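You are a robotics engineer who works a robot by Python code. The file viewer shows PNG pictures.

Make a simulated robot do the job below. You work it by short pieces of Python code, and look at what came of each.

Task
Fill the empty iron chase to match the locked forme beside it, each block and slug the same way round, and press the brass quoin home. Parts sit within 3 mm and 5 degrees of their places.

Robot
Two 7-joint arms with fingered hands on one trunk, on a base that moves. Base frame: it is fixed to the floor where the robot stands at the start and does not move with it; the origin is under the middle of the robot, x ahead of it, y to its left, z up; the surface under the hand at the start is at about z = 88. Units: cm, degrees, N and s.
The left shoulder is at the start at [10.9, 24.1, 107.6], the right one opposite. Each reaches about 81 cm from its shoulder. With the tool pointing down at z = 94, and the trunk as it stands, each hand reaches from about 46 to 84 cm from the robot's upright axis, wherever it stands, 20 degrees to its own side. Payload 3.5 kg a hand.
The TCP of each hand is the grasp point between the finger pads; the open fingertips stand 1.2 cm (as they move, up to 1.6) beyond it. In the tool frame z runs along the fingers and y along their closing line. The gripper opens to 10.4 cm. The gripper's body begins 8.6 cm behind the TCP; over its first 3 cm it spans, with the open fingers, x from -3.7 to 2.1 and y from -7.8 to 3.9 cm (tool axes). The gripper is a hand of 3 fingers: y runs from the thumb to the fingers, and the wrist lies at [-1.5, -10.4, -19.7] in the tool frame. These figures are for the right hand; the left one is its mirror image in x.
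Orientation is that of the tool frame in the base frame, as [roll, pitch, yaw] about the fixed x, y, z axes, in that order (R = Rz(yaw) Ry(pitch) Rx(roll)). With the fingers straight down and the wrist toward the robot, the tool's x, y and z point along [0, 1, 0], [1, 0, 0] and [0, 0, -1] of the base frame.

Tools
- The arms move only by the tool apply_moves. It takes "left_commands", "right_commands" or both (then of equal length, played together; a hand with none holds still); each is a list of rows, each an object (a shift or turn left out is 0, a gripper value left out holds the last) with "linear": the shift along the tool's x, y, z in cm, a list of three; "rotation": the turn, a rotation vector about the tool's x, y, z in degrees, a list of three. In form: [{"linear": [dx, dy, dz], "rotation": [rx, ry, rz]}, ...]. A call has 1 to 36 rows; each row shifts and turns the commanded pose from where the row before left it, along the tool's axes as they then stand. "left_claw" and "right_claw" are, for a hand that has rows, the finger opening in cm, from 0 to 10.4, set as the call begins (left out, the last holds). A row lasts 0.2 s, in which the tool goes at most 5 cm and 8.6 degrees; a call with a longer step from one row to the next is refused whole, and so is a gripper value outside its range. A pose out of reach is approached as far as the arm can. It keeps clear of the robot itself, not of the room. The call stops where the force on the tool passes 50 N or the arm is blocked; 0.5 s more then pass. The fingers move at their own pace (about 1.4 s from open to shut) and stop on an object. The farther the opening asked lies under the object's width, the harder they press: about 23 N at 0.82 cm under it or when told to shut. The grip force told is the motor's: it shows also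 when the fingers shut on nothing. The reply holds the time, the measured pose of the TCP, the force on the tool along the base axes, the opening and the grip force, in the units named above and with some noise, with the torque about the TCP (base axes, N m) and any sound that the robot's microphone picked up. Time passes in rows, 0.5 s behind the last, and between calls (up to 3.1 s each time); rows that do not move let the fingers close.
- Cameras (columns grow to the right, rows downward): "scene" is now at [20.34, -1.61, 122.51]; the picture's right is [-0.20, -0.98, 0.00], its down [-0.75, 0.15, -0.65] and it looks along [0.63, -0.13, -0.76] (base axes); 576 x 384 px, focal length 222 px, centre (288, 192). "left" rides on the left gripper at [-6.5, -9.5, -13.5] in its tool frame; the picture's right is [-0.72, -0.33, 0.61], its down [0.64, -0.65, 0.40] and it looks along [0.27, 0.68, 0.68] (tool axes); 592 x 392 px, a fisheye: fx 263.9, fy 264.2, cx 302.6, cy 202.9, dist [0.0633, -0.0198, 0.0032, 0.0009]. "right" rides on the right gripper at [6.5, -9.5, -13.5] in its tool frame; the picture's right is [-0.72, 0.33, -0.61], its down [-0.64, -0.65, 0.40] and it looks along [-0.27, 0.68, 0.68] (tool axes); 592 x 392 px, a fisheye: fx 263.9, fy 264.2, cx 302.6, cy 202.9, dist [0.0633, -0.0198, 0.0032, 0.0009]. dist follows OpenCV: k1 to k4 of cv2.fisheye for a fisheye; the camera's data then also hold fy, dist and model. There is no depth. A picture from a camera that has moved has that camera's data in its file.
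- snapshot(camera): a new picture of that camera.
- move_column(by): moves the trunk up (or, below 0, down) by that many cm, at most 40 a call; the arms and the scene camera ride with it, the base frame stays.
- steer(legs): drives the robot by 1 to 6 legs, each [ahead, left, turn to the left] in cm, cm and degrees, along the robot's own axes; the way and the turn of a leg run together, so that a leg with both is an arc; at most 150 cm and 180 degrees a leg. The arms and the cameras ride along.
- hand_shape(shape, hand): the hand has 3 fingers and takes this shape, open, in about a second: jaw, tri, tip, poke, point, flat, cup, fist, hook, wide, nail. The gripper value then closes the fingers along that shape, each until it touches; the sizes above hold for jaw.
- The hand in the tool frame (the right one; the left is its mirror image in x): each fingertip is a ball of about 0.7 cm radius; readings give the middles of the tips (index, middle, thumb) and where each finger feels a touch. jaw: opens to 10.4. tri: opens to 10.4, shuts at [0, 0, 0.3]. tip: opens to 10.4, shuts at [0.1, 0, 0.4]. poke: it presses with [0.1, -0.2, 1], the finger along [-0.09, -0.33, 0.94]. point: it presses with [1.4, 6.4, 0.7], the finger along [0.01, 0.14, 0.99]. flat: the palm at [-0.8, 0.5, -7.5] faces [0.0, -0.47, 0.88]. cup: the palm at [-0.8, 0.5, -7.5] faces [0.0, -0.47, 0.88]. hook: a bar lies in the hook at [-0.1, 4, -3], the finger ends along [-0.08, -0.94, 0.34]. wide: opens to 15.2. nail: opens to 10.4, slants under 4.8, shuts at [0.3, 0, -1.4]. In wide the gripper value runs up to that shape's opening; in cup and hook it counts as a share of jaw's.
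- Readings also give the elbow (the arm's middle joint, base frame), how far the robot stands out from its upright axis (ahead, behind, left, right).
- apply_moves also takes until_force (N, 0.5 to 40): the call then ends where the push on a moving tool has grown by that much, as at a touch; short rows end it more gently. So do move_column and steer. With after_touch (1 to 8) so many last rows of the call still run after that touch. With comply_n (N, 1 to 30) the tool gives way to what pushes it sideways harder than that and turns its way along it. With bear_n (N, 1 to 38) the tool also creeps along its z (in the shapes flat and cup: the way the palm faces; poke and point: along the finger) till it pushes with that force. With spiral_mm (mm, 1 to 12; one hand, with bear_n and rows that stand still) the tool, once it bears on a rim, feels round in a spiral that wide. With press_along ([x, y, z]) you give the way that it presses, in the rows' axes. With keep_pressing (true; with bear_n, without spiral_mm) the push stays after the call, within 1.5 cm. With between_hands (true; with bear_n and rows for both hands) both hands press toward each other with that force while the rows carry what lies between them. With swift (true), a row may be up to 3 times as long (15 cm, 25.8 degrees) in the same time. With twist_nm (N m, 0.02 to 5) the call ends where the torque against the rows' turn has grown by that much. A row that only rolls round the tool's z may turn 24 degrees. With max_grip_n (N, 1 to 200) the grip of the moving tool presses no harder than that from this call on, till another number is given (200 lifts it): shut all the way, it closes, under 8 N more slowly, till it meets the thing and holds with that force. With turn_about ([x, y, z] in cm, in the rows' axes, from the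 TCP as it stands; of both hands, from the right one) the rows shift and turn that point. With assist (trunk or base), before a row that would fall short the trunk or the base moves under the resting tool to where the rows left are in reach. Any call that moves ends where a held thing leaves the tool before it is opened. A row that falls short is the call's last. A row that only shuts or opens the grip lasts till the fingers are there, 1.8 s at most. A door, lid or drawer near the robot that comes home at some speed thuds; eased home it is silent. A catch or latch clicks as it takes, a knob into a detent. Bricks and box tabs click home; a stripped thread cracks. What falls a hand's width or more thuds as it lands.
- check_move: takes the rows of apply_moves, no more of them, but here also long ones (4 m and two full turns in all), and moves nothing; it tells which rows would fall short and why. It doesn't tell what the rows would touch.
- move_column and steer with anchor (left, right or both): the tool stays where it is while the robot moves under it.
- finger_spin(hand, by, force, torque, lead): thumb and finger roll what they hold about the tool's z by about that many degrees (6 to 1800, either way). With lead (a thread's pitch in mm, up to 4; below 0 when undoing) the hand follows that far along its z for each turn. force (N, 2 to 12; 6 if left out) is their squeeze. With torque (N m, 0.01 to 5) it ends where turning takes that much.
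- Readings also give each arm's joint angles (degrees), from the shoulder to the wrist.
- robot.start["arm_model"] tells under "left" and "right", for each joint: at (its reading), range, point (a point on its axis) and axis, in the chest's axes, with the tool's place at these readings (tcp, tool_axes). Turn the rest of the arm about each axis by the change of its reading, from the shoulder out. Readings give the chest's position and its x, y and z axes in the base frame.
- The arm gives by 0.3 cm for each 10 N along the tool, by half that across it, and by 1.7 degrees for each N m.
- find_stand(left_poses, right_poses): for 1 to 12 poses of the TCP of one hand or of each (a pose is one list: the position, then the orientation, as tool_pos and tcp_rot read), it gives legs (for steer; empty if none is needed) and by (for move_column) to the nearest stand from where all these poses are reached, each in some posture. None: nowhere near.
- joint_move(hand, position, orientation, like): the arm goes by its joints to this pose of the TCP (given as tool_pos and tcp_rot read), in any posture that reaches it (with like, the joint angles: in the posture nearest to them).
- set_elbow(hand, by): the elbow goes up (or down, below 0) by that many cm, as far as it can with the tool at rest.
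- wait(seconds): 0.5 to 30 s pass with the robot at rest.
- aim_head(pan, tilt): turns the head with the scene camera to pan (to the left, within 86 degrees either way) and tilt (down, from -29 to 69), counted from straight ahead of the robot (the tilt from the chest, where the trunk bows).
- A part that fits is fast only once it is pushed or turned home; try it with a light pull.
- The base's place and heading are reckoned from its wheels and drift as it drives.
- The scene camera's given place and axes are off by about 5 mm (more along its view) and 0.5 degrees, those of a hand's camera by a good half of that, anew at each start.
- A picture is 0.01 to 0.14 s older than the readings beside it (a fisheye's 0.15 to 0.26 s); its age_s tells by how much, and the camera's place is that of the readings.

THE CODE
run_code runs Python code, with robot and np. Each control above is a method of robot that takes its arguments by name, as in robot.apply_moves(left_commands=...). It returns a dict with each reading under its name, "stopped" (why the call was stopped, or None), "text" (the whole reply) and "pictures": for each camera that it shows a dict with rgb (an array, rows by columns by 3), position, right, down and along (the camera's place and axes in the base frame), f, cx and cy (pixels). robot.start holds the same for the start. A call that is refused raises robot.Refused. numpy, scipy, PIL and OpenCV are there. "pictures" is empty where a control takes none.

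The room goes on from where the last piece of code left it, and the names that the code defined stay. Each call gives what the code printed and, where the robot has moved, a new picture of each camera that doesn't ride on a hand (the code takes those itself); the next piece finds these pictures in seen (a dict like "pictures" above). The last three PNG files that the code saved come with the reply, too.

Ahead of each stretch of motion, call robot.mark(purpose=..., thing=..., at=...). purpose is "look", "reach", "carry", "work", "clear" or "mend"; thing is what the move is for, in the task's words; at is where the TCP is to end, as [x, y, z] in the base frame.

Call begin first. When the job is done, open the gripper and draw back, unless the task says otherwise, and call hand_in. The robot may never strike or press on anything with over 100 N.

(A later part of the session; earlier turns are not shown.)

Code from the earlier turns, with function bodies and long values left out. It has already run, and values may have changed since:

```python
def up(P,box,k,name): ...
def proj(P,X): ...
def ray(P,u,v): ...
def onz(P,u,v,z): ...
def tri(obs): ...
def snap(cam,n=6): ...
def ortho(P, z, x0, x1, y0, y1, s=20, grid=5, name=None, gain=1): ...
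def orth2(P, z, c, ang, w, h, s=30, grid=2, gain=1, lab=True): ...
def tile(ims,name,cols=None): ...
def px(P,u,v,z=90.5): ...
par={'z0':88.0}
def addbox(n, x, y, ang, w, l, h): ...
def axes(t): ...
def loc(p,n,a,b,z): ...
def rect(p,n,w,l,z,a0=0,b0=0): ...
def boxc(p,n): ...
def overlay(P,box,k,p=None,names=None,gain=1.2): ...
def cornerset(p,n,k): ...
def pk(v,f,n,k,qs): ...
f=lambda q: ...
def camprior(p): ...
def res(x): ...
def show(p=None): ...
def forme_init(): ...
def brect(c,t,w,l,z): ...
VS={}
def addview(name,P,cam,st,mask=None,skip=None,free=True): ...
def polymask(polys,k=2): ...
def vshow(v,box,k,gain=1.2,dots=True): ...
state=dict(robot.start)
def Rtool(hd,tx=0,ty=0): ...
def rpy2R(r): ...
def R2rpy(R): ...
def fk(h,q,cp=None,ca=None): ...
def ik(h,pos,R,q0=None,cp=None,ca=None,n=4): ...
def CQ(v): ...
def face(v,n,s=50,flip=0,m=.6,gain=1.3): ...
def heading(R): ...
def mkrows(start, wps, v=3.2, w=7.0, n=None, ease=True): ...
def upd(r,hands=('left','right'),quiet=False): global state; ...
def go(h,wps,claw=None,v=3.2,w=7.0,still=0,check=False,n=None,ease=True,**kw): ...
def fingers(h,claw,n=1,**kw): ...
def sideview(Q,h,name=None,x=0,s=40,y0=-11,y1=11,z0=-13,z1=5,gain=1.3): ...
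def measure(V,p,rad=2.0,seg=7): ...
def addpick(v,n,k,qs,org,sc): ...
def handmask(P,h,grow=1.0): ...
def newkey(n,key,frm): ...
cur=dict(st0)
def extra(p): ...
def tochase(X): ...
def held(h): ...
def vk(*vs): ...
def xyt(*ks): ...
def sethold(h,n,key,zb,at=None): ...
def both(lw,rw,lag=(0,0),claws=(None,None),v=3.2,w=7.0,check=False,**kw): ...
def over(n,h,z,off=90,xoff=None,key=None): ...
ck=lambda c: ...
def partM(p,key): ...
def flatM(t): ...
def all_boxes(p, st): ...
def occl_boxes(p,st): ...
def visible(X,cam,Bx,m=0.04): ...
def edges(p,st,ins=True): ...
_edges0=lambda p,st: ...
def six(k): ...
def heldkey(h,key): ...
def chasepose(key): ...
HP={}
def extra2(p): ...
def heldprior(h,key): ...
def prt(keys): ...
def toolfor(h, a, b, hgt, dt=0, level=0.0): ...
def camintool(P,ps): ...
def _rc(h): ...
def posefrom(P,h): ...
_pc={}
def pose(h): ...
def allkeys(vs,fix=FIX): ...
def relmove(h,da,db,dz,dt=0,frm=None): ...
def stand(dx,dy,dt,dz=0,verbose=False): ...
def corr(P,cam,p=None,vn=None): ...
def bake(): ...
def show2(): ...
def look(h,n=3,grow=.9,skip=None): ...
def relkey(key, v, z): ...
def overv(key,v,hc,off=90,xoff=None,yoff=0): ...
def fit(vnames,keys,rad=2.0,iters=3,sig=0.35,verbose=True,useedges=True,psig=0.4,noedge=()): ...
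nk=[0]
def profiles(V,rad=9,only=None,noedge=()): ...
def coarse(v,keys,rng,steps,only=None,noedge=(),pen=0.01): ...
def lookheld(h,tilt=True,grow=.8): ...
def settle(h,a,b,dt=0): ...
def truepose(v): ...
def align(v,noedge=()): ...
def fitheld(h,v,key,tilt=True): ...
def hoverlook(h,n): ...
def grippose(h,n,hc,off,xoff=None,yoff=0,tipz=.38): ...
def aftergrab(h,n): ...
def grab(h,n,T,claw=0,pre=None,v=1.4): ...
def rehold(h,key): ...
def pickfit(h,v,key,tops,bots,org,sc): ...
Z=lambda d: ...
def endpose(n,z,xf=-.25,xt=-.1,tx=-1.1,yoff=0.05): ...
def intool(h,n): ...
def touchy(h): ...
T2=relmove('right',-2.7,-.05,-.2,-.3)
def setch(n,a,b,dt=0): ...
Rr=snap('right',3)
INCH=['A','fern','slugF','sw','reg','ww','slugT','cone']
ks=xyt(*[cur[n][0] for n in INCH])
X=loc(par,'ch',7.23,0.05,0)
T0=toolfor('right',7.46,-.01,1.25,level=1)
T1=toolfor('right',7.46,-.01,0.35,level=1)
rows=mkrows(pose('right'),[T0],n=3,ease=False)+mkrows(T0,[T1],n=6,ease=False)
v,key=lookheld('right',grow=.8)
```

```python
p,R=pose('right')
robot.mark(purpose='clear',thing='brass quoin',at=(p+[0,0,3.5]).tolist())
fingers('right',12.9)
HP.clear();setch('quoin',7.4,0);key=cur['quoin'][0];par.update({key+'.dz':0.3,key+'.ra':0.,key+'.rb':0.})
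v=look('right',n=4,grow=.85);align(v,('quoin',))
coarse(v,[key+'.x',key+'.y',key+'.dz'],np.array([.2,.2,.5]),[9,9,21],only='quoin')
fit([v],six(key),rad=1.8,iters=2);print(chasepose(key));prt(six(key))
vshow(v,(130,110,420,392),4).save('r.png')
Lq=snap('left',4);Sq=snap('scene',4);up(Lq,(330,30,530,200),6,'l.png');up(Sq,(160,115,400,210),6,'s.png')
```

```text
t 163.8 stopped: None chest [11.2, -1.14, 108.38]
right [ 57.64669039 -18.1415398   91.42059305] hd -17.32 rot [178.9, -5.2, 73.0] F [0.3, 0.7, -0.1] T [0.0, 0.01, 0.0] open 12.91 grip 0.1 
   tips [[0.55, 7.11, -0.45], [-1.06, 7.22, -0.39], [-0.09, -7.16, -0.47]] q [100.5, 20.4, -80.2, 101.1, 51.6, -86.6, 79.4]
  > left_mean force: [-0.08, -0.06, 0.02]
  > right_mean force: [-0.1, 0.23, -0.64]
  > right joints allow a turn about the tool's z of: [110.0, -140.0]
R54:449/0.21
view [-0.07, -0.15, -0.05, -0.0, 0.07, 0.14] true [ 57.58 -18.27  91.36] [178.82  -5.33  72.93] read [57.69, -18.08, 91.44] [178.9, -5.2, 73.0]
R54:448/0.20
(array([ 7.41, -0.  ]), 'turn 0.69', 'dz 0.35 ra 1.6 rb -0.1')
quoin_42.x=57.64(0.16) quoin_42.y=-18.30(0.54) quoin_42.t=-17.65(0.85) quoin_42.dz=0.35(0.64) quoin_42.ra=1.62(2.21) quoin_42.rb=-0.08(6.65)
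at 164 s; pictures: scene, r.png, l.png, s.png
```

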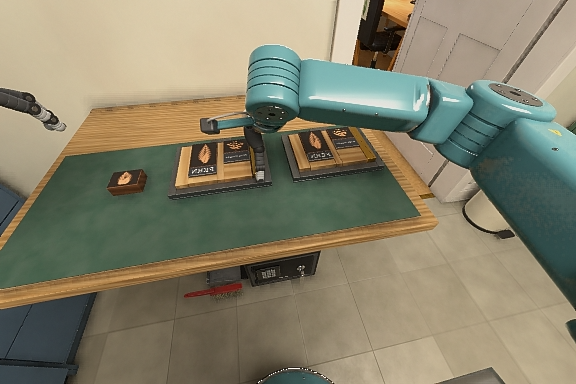

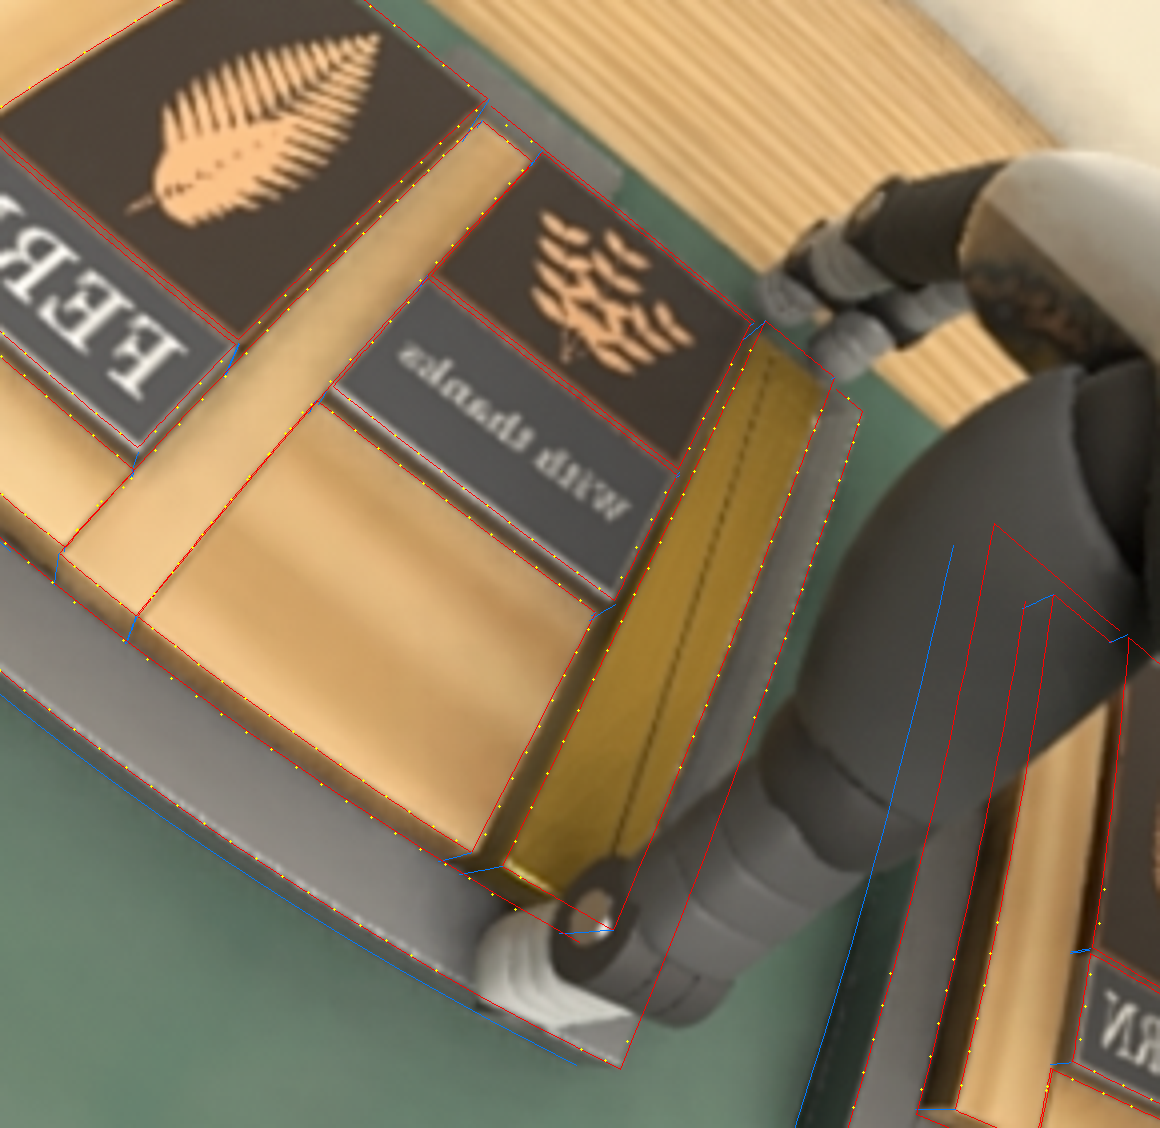

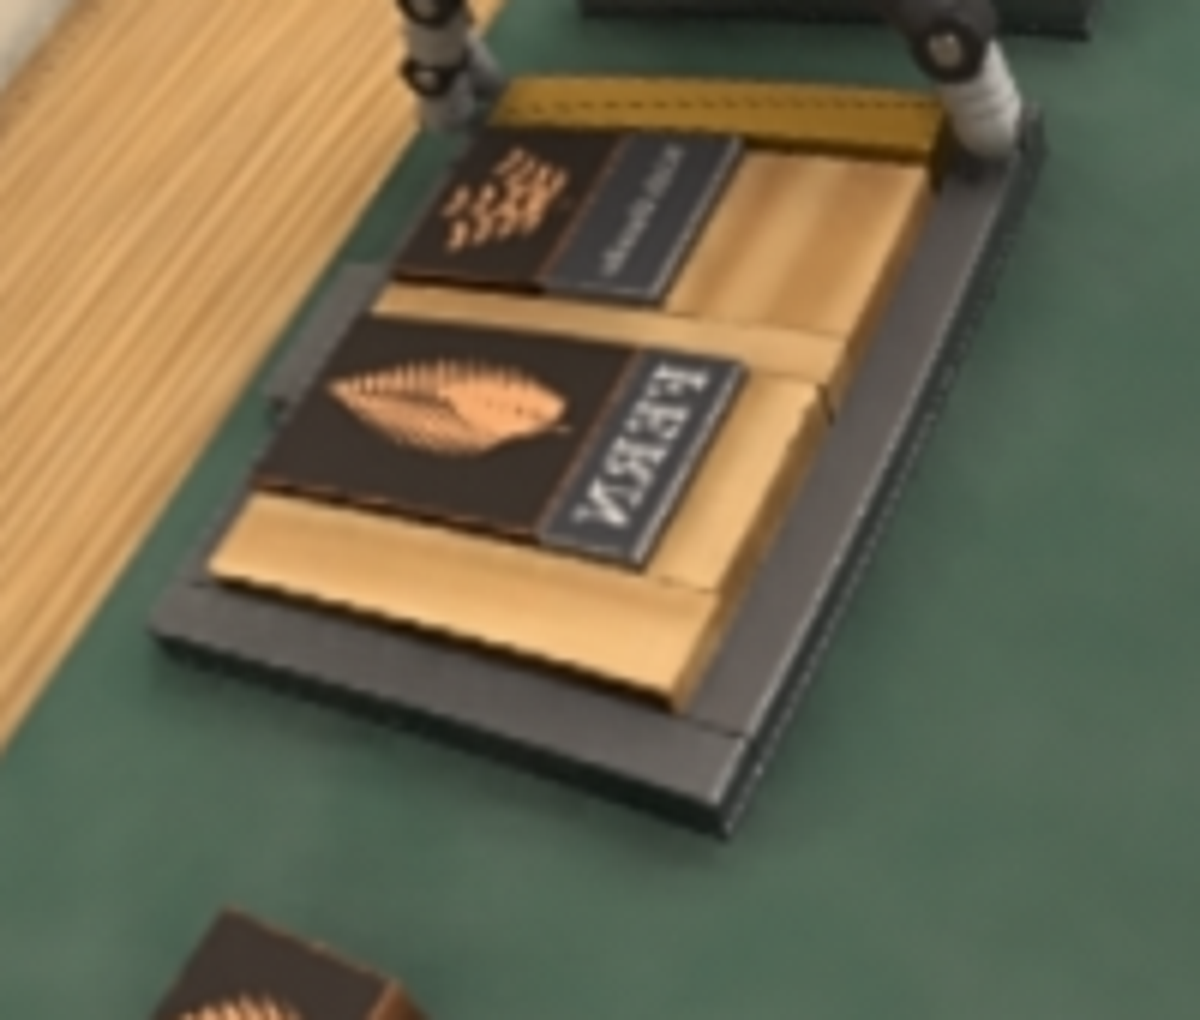

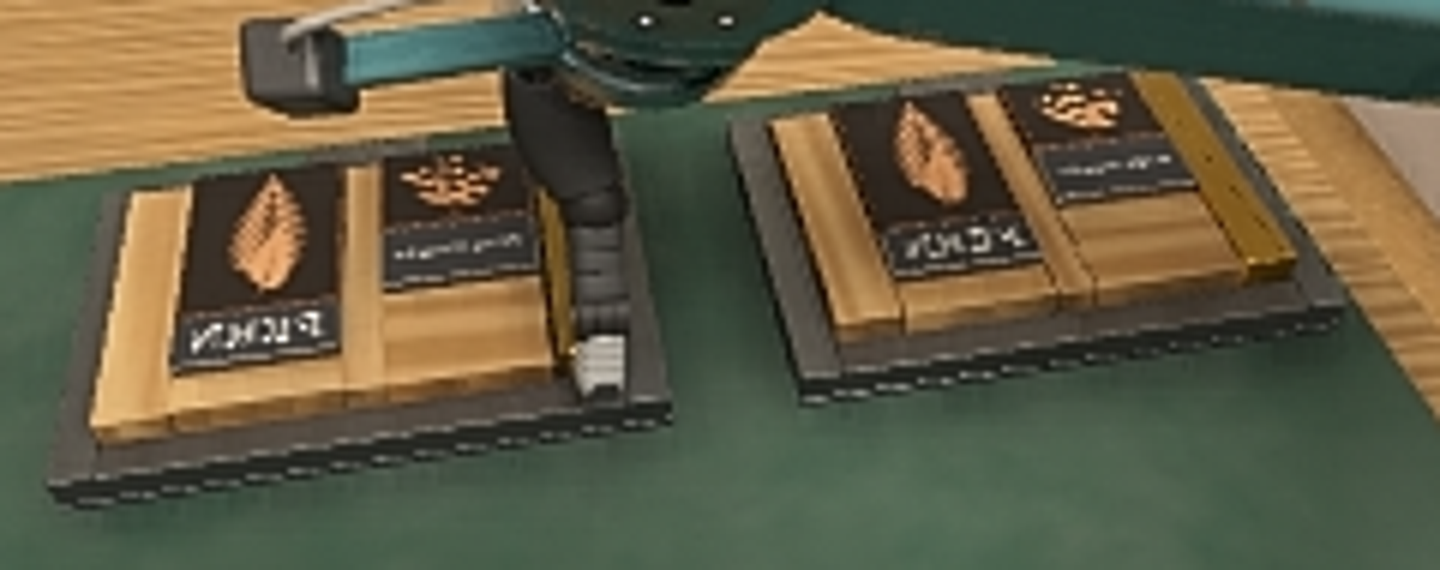

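```python
vr=v;vl=look('left',n=5);VS[vl]['mask'][:60,385:415]=True;VS[vl]['mask'][:60,472:510]=True;align(vl,('quoin',))
def quoinfit(vs,key):
    best=None
    for dz in(0,.15,.3,.45):
        X=loc(par,'ch',7.45,0,0);par.update({key+'.x':float(X[0]),key+'.y':float(X[1]),key+'.t':par['ch.t'],key+'.dz':dz,key+'.ra':0.,key+'.rb':0.})
        fit(vs,xyt(key)+[key+'.dz'],rad=2,iters=2,verbose=False);fit(vs,six(key),rad=1.3,iters=1,verbose=False);print(dz,chasepose(key),[round(float(fit.sd[k]),2) for k in six(key)])
quoinfit([vr,vl],key)
vshow(vl,(390,30,510,100),11).save('l.png');vshow(vr,(220,170,380,360),5).save('r.png')
```

```text
L55:174/0.21
view [-0.07, 0.05, 0.02, -0.11, 0.36, -0.01] true [ 59.85  14.95 102.97] [1.7997e+02 8.0000e-02 5.0270e+01] read [59.82, 15.07, 103.15] [179.8, -0.2, 50.4]
0 (array([ 7.56, -0.06]), 'turn 0.06', 'dz 0.15 ra -0.1 rb -2.0') [0.04, 0.06, 0.23, 0.05, 0.48, 1.15]
0.15 (array([ 7.56, -0.06]), 'turn 0.08', 'dz 0.16 ra -0.0 rb -1.9') [0.04, 0.06, 0.23, 0.04, 0.49, 1.1]
0.3 (array([7.55, 0.18]), 'turn 0.12', 'dz 0.16 ra 0.1 rb -1.7') [0.07, 0.06, 0.4, 0.05, 0.97, 1.21]
0.45 (array([ 7.55, -0.06]), 'turn 0.05', 'dz 0.16 ra -0.1 rb -1.7') [0.04, 0.06, 0.23, 0.05, 0.49, 1.17]
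at 164 s; pictures: l.png, r.png
```

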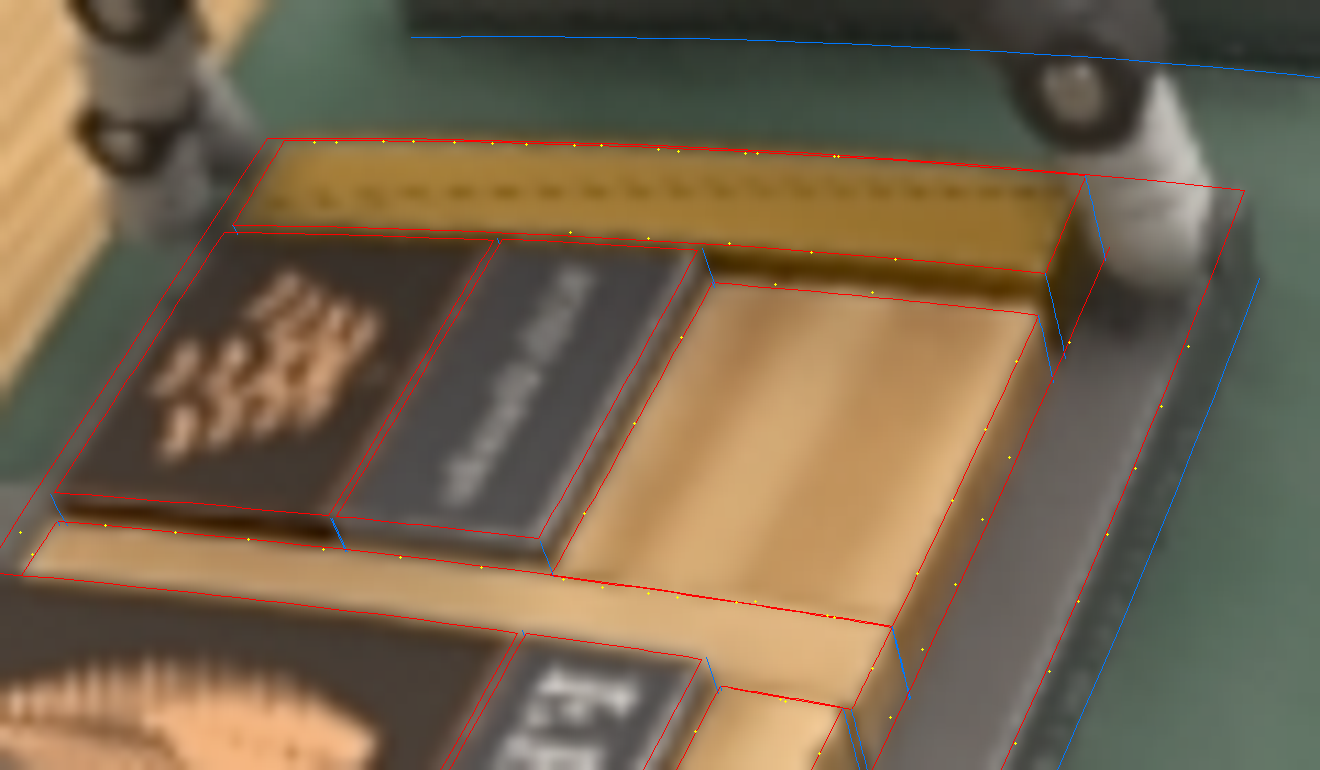

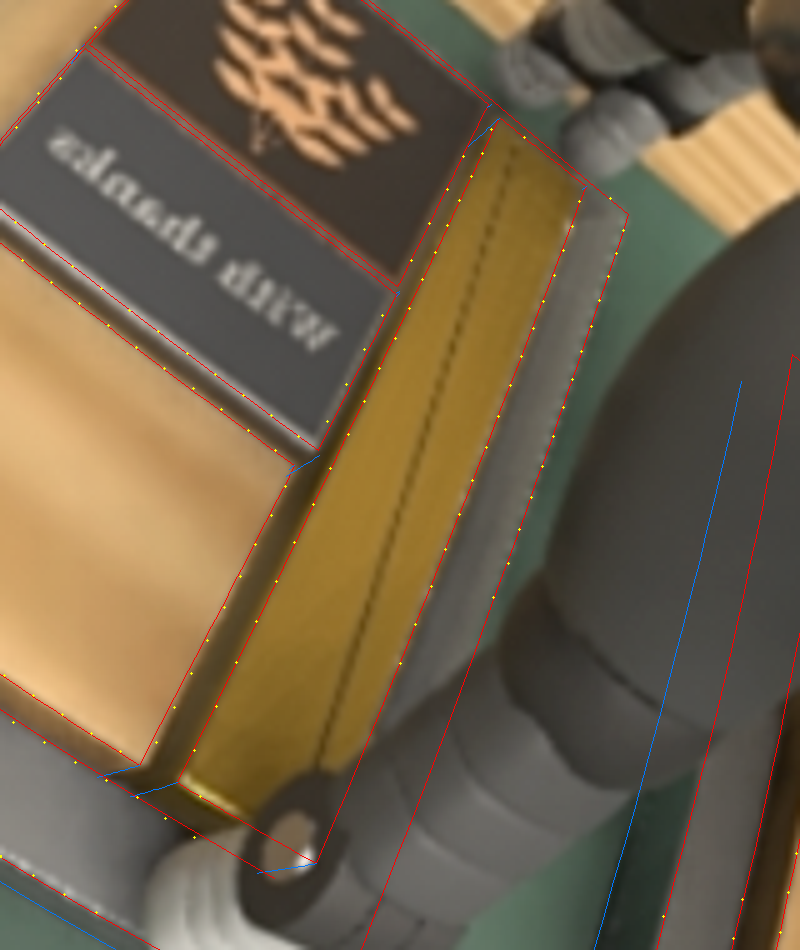

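```python
import inspect
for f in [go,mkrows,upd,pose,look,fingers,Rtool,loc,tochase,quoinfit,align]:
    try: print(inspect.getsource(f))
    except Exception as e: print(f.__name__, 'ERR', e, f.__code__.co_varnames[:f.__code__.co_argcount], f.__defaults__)
print(par)
print(pose('right'))
```

```text
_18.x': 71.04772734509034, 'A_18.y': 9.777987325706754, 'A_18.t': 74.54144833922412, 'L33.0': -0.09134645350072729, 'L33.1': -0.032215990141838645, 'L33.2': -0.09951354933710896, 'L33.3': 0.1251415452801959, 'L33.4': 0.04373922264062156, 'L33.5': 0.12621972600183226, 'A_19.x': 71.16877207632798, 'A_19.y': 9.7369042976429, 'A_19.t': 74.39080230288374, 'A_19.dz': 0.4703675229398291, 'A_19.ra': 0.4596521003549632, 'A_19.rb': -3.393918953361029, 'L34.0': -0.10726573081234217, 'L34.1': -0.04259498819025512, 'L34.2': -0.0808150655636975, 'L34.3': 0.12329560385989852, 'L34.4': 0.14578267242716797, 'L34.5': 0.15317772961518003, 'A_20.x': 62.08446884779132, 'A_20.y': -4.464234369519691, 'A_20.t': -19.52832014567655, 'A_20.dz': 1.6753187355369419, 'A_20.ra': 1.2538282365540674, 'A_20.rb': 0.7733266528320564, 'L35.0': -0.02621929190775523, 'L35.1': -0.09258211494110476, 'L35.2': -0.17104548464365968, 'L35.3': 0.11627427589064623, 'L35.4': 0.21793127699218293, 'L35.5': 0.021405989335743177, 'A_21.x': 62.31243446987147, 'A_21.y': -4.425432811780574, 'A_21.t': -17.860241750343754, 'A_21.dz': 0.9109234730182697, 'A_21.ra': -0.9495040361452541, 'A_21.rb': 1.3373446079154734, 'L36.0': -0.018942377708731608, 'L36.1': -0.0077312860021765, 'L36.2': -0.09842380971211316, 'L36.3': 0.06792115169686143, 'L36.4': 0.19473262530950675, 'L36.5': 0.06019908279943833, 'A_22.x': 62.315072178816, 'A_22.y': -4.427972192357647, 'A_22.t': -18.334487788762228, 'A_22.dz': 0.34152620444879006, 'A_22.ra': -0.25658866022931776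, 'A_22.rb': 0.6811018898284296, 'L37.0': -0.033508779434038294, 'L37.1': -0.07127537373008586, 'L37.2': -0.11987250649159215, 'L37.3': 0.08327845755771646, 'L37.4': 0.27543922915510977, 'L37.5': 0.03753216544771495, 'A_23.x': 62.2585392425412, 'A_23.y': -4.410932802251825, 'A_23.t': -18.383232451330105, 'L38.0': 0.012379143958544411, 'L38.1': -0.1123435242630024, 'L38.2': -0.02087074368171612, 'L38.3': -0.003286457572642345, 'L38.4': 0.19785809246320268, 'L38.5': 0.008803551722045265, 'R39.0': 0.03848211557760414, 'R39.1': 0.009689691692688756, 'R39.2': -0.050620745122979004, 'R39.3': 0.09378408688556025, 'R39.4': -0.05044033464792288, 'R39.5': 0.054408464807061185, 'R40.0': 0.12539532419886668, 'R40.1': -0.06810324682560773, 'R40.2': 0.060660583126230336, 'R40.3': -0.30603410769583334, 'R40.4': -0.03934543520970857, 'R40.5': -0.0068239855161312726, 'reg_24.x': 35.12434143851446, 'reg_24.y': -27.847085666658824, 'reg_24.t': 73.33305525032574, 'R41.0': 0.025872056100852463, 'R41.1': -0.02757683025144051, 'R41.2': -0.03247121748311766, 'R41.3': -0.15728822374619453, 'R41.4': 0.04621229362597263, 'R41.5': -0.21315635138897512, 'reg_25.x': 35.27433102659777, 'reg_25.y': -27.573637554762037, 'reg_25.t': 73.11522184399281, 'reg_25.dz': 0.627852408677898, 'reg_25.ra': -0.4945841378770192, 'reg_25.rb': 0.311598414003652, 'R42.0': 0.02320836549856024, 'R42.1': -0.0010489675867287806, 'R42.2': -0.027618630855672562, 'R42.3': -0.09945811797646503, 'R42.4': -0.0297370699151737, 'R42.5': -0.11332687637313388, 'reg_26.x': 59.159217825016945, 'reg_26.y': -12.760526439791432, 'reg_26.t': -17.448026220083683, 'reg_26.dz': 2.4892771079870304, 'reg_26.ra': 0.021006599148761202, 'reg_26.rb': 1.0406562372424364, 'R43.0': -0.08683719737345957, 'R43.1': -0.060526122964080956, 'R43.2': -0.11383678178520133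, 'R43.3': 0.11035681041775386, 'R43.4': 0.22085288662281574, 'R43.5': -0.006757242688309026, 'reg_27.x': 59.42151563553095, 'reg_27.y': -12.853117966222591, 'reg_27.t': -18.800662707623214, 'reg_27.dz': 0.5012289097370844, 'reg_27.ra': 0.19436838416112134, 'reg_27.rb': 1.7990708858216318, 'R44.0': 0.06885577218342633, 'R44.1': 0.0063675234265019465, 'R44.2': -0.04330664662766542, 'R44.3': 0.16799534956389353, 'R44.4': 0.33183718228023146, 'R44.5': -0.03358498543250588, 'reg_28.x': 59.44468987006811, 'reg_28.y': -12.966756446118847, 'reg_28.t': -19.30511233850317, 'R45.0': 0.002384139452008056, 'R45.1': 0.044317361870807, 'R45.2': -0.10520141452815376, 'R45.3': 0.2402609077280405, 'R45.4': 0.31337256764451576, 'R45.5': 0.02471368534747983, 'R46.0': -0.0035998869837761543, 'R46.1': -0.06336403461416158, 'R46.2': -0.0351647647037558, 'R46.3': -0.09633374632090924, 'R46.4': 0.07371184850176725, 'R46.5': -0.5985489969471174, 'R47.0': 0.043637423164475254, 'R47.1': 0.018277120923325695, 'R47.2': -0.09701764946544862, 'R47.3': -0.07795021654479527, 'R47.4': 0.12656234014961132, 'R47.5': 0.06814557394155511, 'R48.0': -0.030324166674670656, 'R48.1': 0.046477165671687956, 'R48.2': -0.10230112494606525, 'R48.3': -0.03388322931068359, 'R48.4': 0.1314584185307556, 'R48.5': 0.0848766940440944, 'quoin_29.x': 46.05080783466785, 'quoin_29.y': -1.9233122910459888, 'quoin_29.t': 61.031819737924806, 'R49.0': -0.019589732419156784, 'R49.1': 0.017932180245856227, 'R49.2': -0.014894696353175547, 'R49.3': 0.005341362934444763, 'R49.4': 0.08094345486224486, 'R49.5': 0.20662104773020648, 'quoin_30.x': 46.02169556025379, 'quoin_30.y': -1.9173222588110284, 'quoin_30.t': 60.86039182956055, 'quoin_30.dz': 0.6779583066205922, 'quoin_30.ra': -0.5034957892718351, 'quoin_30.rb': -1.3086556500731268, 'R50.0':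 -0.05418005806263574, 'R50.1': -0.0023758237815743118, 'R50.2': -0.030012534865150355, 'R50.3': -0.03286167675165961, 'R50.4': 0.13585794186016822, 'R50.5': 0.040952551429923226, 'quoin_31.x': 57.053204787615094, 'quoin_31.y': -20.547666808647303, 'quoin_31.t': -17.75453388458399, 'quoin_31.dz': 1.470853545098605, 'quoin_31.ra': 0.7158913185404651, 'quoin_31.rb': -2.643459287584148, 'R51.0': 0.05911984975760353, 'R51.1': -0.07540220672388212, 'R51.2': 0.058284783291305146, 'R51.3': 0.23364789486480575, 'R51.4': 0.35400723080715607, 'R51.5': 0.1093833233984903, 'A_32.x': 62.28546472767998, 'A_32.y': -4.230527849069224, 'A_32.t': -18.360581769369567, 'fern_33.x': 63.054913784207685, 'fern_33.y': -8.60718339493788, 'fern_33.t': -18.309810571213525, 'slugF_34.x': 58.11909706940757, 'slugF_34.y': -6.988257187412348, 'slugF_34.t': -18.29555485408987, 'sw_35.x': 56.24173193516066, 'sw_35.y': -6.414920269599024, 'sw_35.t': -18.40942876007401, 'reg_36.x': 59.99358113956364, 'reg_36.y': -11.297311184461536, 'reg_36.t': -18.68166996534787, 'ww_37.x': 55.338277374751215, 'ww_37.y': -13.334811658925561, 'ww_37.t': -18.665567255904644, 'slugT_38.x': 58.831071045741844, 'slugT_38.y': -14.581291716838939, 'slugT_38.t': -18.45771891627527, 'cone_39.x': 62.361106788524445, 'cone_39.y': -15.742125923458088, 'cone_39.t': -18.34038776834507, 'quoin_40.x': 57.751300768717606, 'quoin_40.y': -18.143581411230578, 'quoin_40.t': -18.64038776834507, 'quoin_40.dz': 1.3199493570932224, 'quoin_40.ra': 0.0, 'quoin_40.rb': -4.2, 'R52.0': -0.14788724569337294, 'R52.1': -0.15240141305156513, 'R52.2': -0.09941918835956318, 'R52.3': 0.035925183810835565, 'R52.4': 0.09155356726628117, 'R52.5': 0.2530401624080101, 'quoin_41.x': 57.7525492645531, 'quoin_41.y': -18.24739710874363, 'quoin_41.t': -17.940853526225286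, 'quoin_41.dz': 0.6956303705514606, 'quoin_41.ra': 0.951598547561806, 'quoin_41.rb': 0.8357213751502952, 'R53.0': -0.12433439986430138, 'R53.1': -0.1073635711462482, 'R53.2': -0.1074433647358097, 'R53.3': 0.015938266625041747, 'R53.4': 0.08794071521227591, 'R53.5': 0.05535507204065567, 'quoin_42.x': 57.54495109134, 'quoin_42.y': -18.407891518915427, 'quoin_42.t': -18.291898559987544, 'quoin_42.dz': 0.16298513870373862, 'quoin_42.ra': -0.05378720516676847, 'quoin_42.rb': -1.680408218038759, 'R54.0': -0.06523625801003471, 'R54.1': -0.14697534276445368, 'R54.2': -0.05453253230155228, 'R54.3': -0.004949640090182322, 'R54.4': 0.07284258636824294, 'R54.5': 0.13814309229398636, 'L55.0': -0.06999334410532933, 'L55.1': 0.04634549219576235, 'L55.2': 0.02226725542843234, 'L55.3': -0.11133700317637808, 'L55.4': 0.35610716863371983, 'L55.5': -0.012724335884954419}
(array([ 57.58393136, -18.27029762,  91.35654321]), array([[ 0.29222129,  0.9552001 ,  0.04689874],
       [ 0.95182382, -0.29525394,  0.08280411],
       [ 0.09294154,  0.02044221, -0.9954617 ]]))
at 164 s; pictures: none, as the robot has not moved
```

```python
from PIL import Image
for c in ['right','left','scene']:
    s=robot.snapshot(camera=c)
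    P=s['pictures'][c] if 'pictures' in s else s
    Image.fromarray(P['rgb']).resize((P['rgb'].shape[1]*2,P['rgb'].shape[0]*2),Image.LANCZOS).save(f'/tmp/now_{c}.png')
print(s.keys())
```

```text
dict_keys(['stopped', 'text', 'taken', 'pictures'])
at 164 s; pictures: now_right.png, now_left.png, now_scene.png
```

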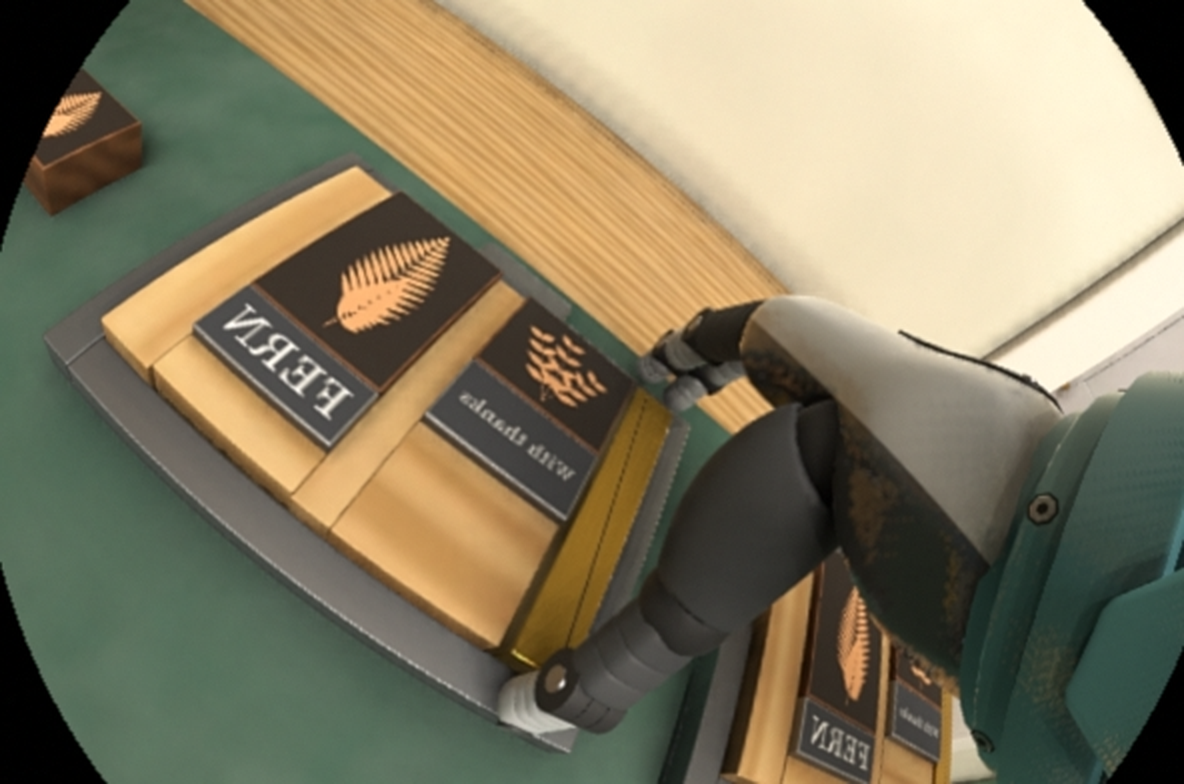

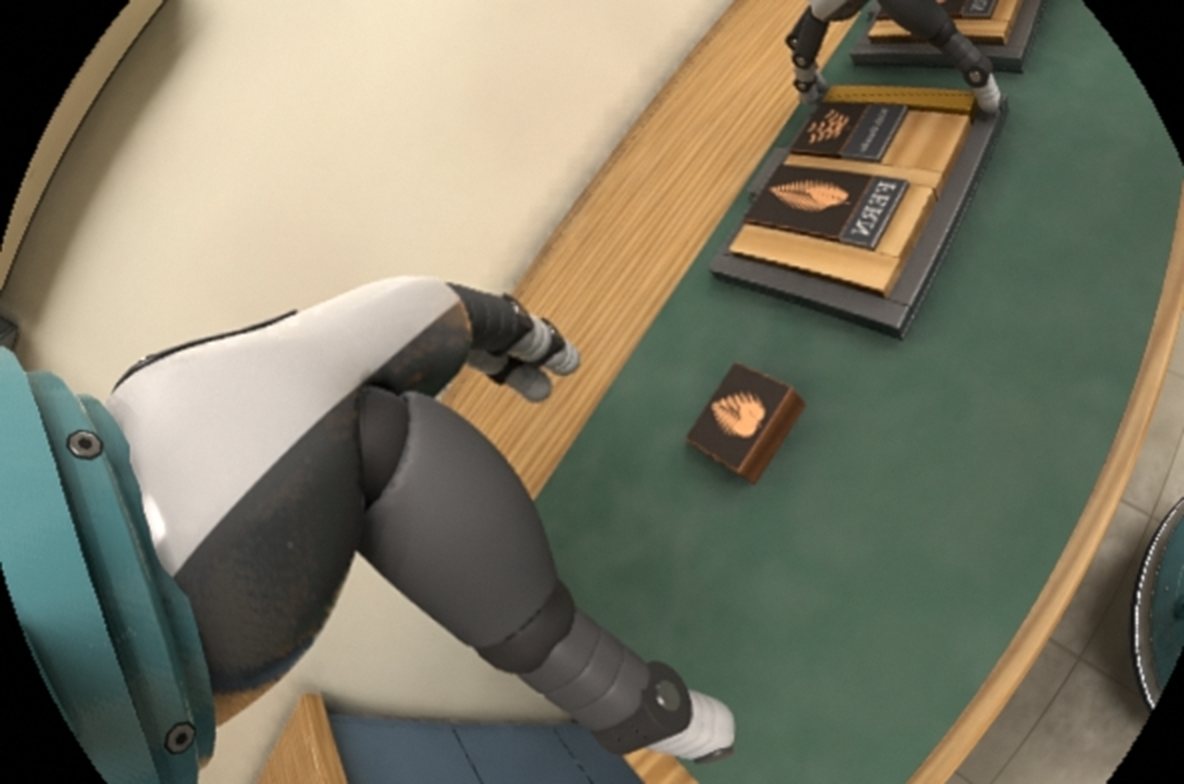

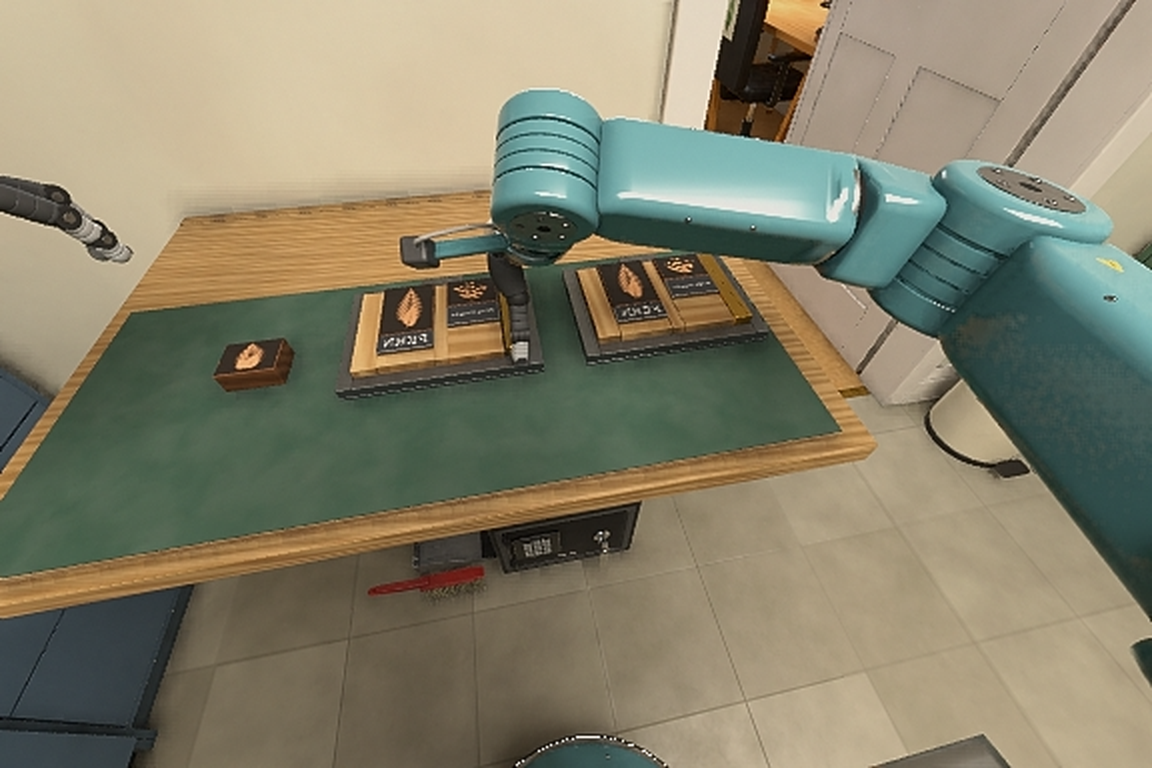

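```python
fdir=np.array([-.09,-.33,.94]);fdir/=np.linalg.norm(fdir);ftip=np.array([.1,-.2,1.0])
Rp=Rtool(-17,-17,5.3);print(Rp@fdir)
ztop=par['z0']+par['hf']+2.05
def pokeat(a,b,z,R=None):
    R=Rp if R is None else R
    return loc(par,'ch',a,b,z)-R@ftip
p0,R0=pose('right')
W=[(p0+[0,0,2.2],R0),(pokeat(7.6,0,ztop+4.0),Rp)]
print(W[1][0],ztop)
go('right',W+[(pokeat(7.6,0,ztop-.8),Rp)],check=True)
# lowest thumb position along the path (wide shape)
print(state['right_fingertips'],state['right_joint angles'])
for p,R in W: print((p+R@np.array([0,-7.3,-1.2])).round(2),(p+R@np.array([0,7.3,-1.2])).round(2))
```

```text
[-0.03804747  0.01208542 -0.99920285]
[ 57.43591087 -18.6348858   96.53221941] 91.53083903533468
7 every row is in reach
right fingertips at the last pose, as now bent (base frame): [[64.0, -20.0, 94.5], [63.6, -21.6, 94.3], [50.8, -16.4, 90.2]]
[[0.55, 7.11, -0.45], [-1.06, 7.22, -0.39], [-0.09, -7.16, -0.47]] [100.5, 20.4, -80.2, 101.1, 51.6, -86.6, 79.4]
[ 50.55 -16.21  94.6 ] [ 64.5  -20.53  94.9 ]
[ 50.42 -16.5   95.54] [ 63.72 -20.77  99.81]
at 164 s; pictures: scene
```

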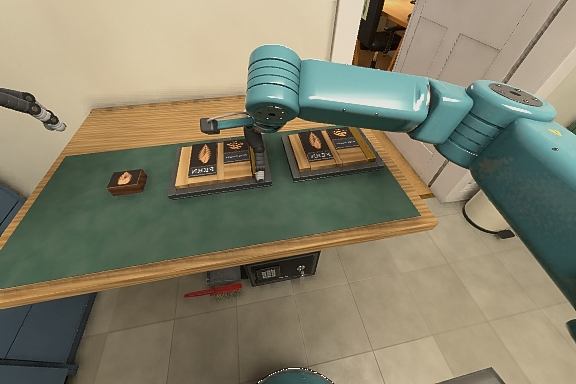

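```python
robot.mark(purpose='reach',thing='brass quoin',at=[float(x) for x in W[1][0]])
go('right',W,v=2.2,w=6)
r=upd(robot.hand_shape(shape='poke',hand='right'),('right',))
cur['quoin']=(key,cur['quoin'][1]) if 'quoin' in cur else (key,1)
print(cur)
vr=look('right',4);align(vr,noedge=(key,))
vl=look('left',4);align(vl,noedge=(key,))
up(VS[vr]['P'],(0,0,592,392),2,'/tmp/a.png');up(VS[vl]['P'],(340,0,540,140),5,'/tmp/b.png')
```

```text
t 165.3 stopped: None chest [11.2, -1.15, 108.38]
right [ 57.43263544 -18.4253995   96.5510194 ] hd -17.89 rot [163.0, -5.2, 73.7] F [0.7, 0.1, -1.2] T [0.0, -0.03, 0.01] open 12.9 grip 0.1 
   tips [[0.55, 7.11, -0.45], [-1.06, 7.22, -0.39], [-0.01, -7.2, -0.51]] q [103.5, 22.7, -80.9, 112.6, 38.9, -90.6, 86.5]
  > right joints allow a turn about the tool's z of: [110.0, -220.0]
t 166.9 stopped: None chest [11.2, -1.14, 108.38]
right [ 57.45377201 -18.42894603  96.54462048] hd -17.88 rot [162.9, -5.2, 73.7] F [-1.8, 0.2, -0.2] T [-0.01, -0.02, 0.0] open 0.0 grip 0.1 
   tips [[0.2, 0.52, 0.53], [-0.88, -0.31, -4.19], [1.11, 0.34, -3.92]] q [103.6, 22.6, -80.9, 112.5, 39.0, -90.6, 86.4]
{'A': ('A_32', 'ch'), 'leaf': ('leaf', 'mat'), 'fern': ('fern_33', 'ch'), 'slugF': ('slugF_34', 'ch'), 'quoin': ('quoin_42', 'ch'), 'cone': ('cone_39', 'ch'), 'sw': ('sw_35', 'ch'), 'ww': ('ww_37', 'ch'), 'slugT': ('slugT_38', 'ch'), 'reg': ('reg_36', 'ch')}
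R56:416/0.18
view [-0.01, -0.16, 0.0, 0.02, 0.1, -0.09] true [ 57.42 -18.6   96.53] [163.08  -5.19  73.62] read [57.42, -18.34, 96.58] [162.9, -5.2, 73.7]
L57:216/0.19
view [-0.08, 0.05, 0.01, -0.12, 0.32, -0.03] true [ 59.84  14.95 102.96] [1.7994e+02 7.0000e-02 5.0250e+01] read [59.82, 15.07, 103.15] [179.8, -0.2, 50.4]
at 167 s; pictures: scene, a.png, b.png
```

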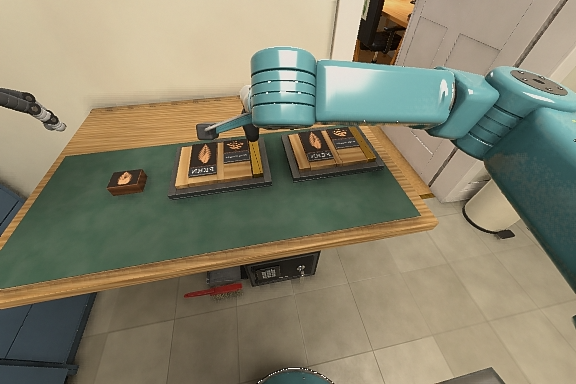

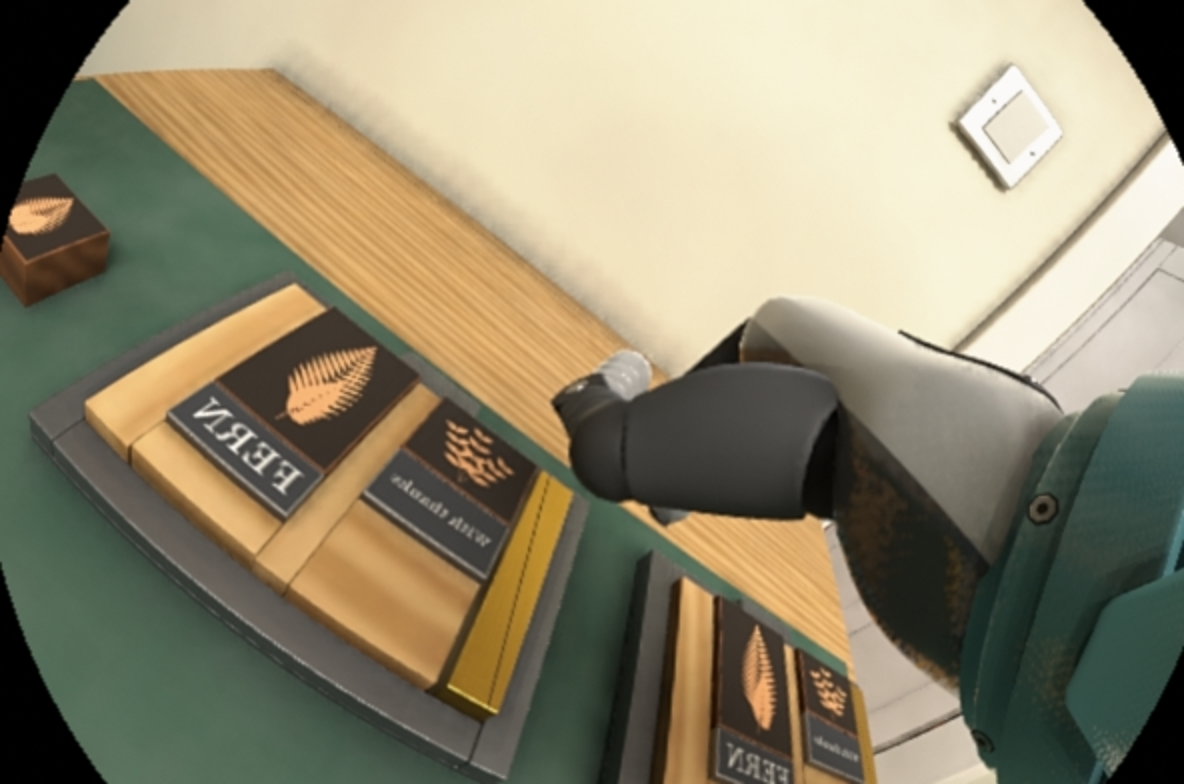

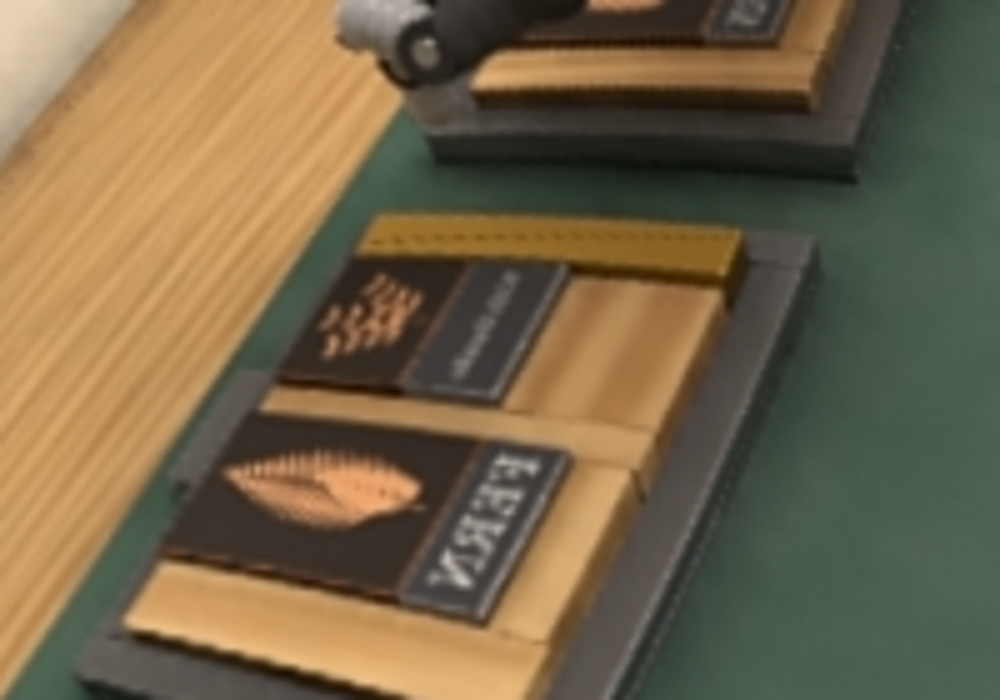

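```python
quoinfit([vr,vl],key)
p,R=pose('right');tipc=np.array(state['right_fingertips'][0]);print(tochase(p+R@tipc))
vshow(vr,(190,210,320,380),6).save('/tmp/a.png')
vbefore=(vr,vl)
```

```text
0 (array([ 7.54, -0.07]), 'turn 0.02', 'dz 0.16 ra -0.2 rb -1.5') [0.04, 0.05, 0.2, 0.04, 0.33, 1.16]
0.15 (array([ 7.54, -0.07]), 'turn 0.01', 'dz 0.16 ra -0.2 rb -1.5') [0.04, 0.05, 0.2, 0.03, 0.34, 1.16]
0.3 (array([ 7.54, -0.07]), 'turn 0.01', 'dz 0.16 ra -0.2 rb -1.5') [0.04, 0.05, 0.2, 0.03, 0.33, 1.16]
0.45 (array([ 7.54, -0.07]), 'turn 0.02', 'dz 0.16 ra -0.2 rb -1.5') [0.04, 0.05, 0.2, 0.03, 0.34, 1.16]
[7.51704933 0.51854121 6.70869543]
at 167 s; pictures: a.png
```

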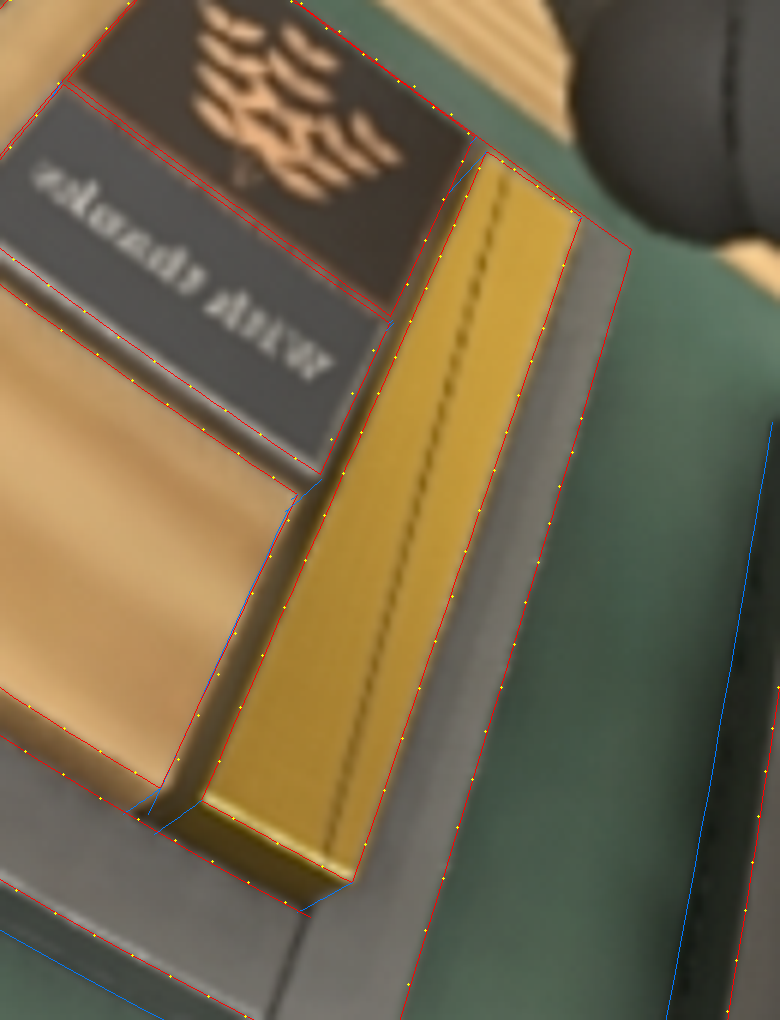

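```python
zf=par['z0']+par['hf']
p,R=pose('right')
def tipat(a,b,z): return loc(par,'ch',a,b,zf+z)-R@tipc
P1=tipat(7.58,0,3.3)
rows=mkrows((p,R),[(P1,R)],v=1.0,ease=False)
dn=R.T@np.array([0,0,-1.])
rows+=[dict(linear=(dn*.15).tolist(),rotation=[0,0,0])]*10
robot.mark(purpose='work',thing='brass quoin',at=[float(x) for x in tipat(7.58,0,2.75)])
r=upd(robot.apply_moves(right_commands=rows,until_force=20),('right',))
vr=look('right',4);align(vr,noedge=(key,))
vl=look('left',4);align(vl,noedge=(key,))
p,R=pose('right');print('tip',tochase(p+R@np.array(state['right_fingertips'][0])))
up(VS[vr]['P'],(0,0,592,392),2,'/tmp/a.png');up(VS[vl]['P'],(340,0,540,140),5,'/tmp/b.png')
```

```text
t 170.6 stopped: None chest [11.01, -1.06, 108.39]
right [ 57.06164812 -18.51356856  92.53037569] hd -18.06 rot [162.6, -5.5, 73.8] F [-0.2, 1.8, 11.7] T [0.03, -0.04, 0.03] open 0.0 grip 0.1 
   tips [[0.21, -0.05, 0.31], [-0.9, -0.24, -4.66], [0.53, -0.32, -4.1]] q [99.4, 23.5, -84.8, 114.5, 32.9, -88.8, 89.9]
  > right_touch: [[0.17, 0.32, 1.01], -, -]
  > right joints allow a turn about the tool's z of: [100.0, -230.0]
  > heard: snap
R58:425/0.24
view [-0.11, 0.03, -0.02, 0.11, 0.3, 0.06] true [ 56.91 -18.45  92.43] [162.69  -5.48  73.7 ] read [57.08, -18.26, 92.61] [162.6, -5.5, 73.8]
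L59:203/0.22
view [-0.02, 0.03, 0.0, -0.26, 0.16, -0.03] true [ 59.73  15.03 103.  ] [1.7969e+02 9.0000e-02 5.0250e+01] read [59.87, 15.07, 103.12] [179.8, -0.2, 50.4]
tip [ 7.55103437 -0.61894792  2.65936582]
at 171 s; pictures: scene, a.png, b.png
```

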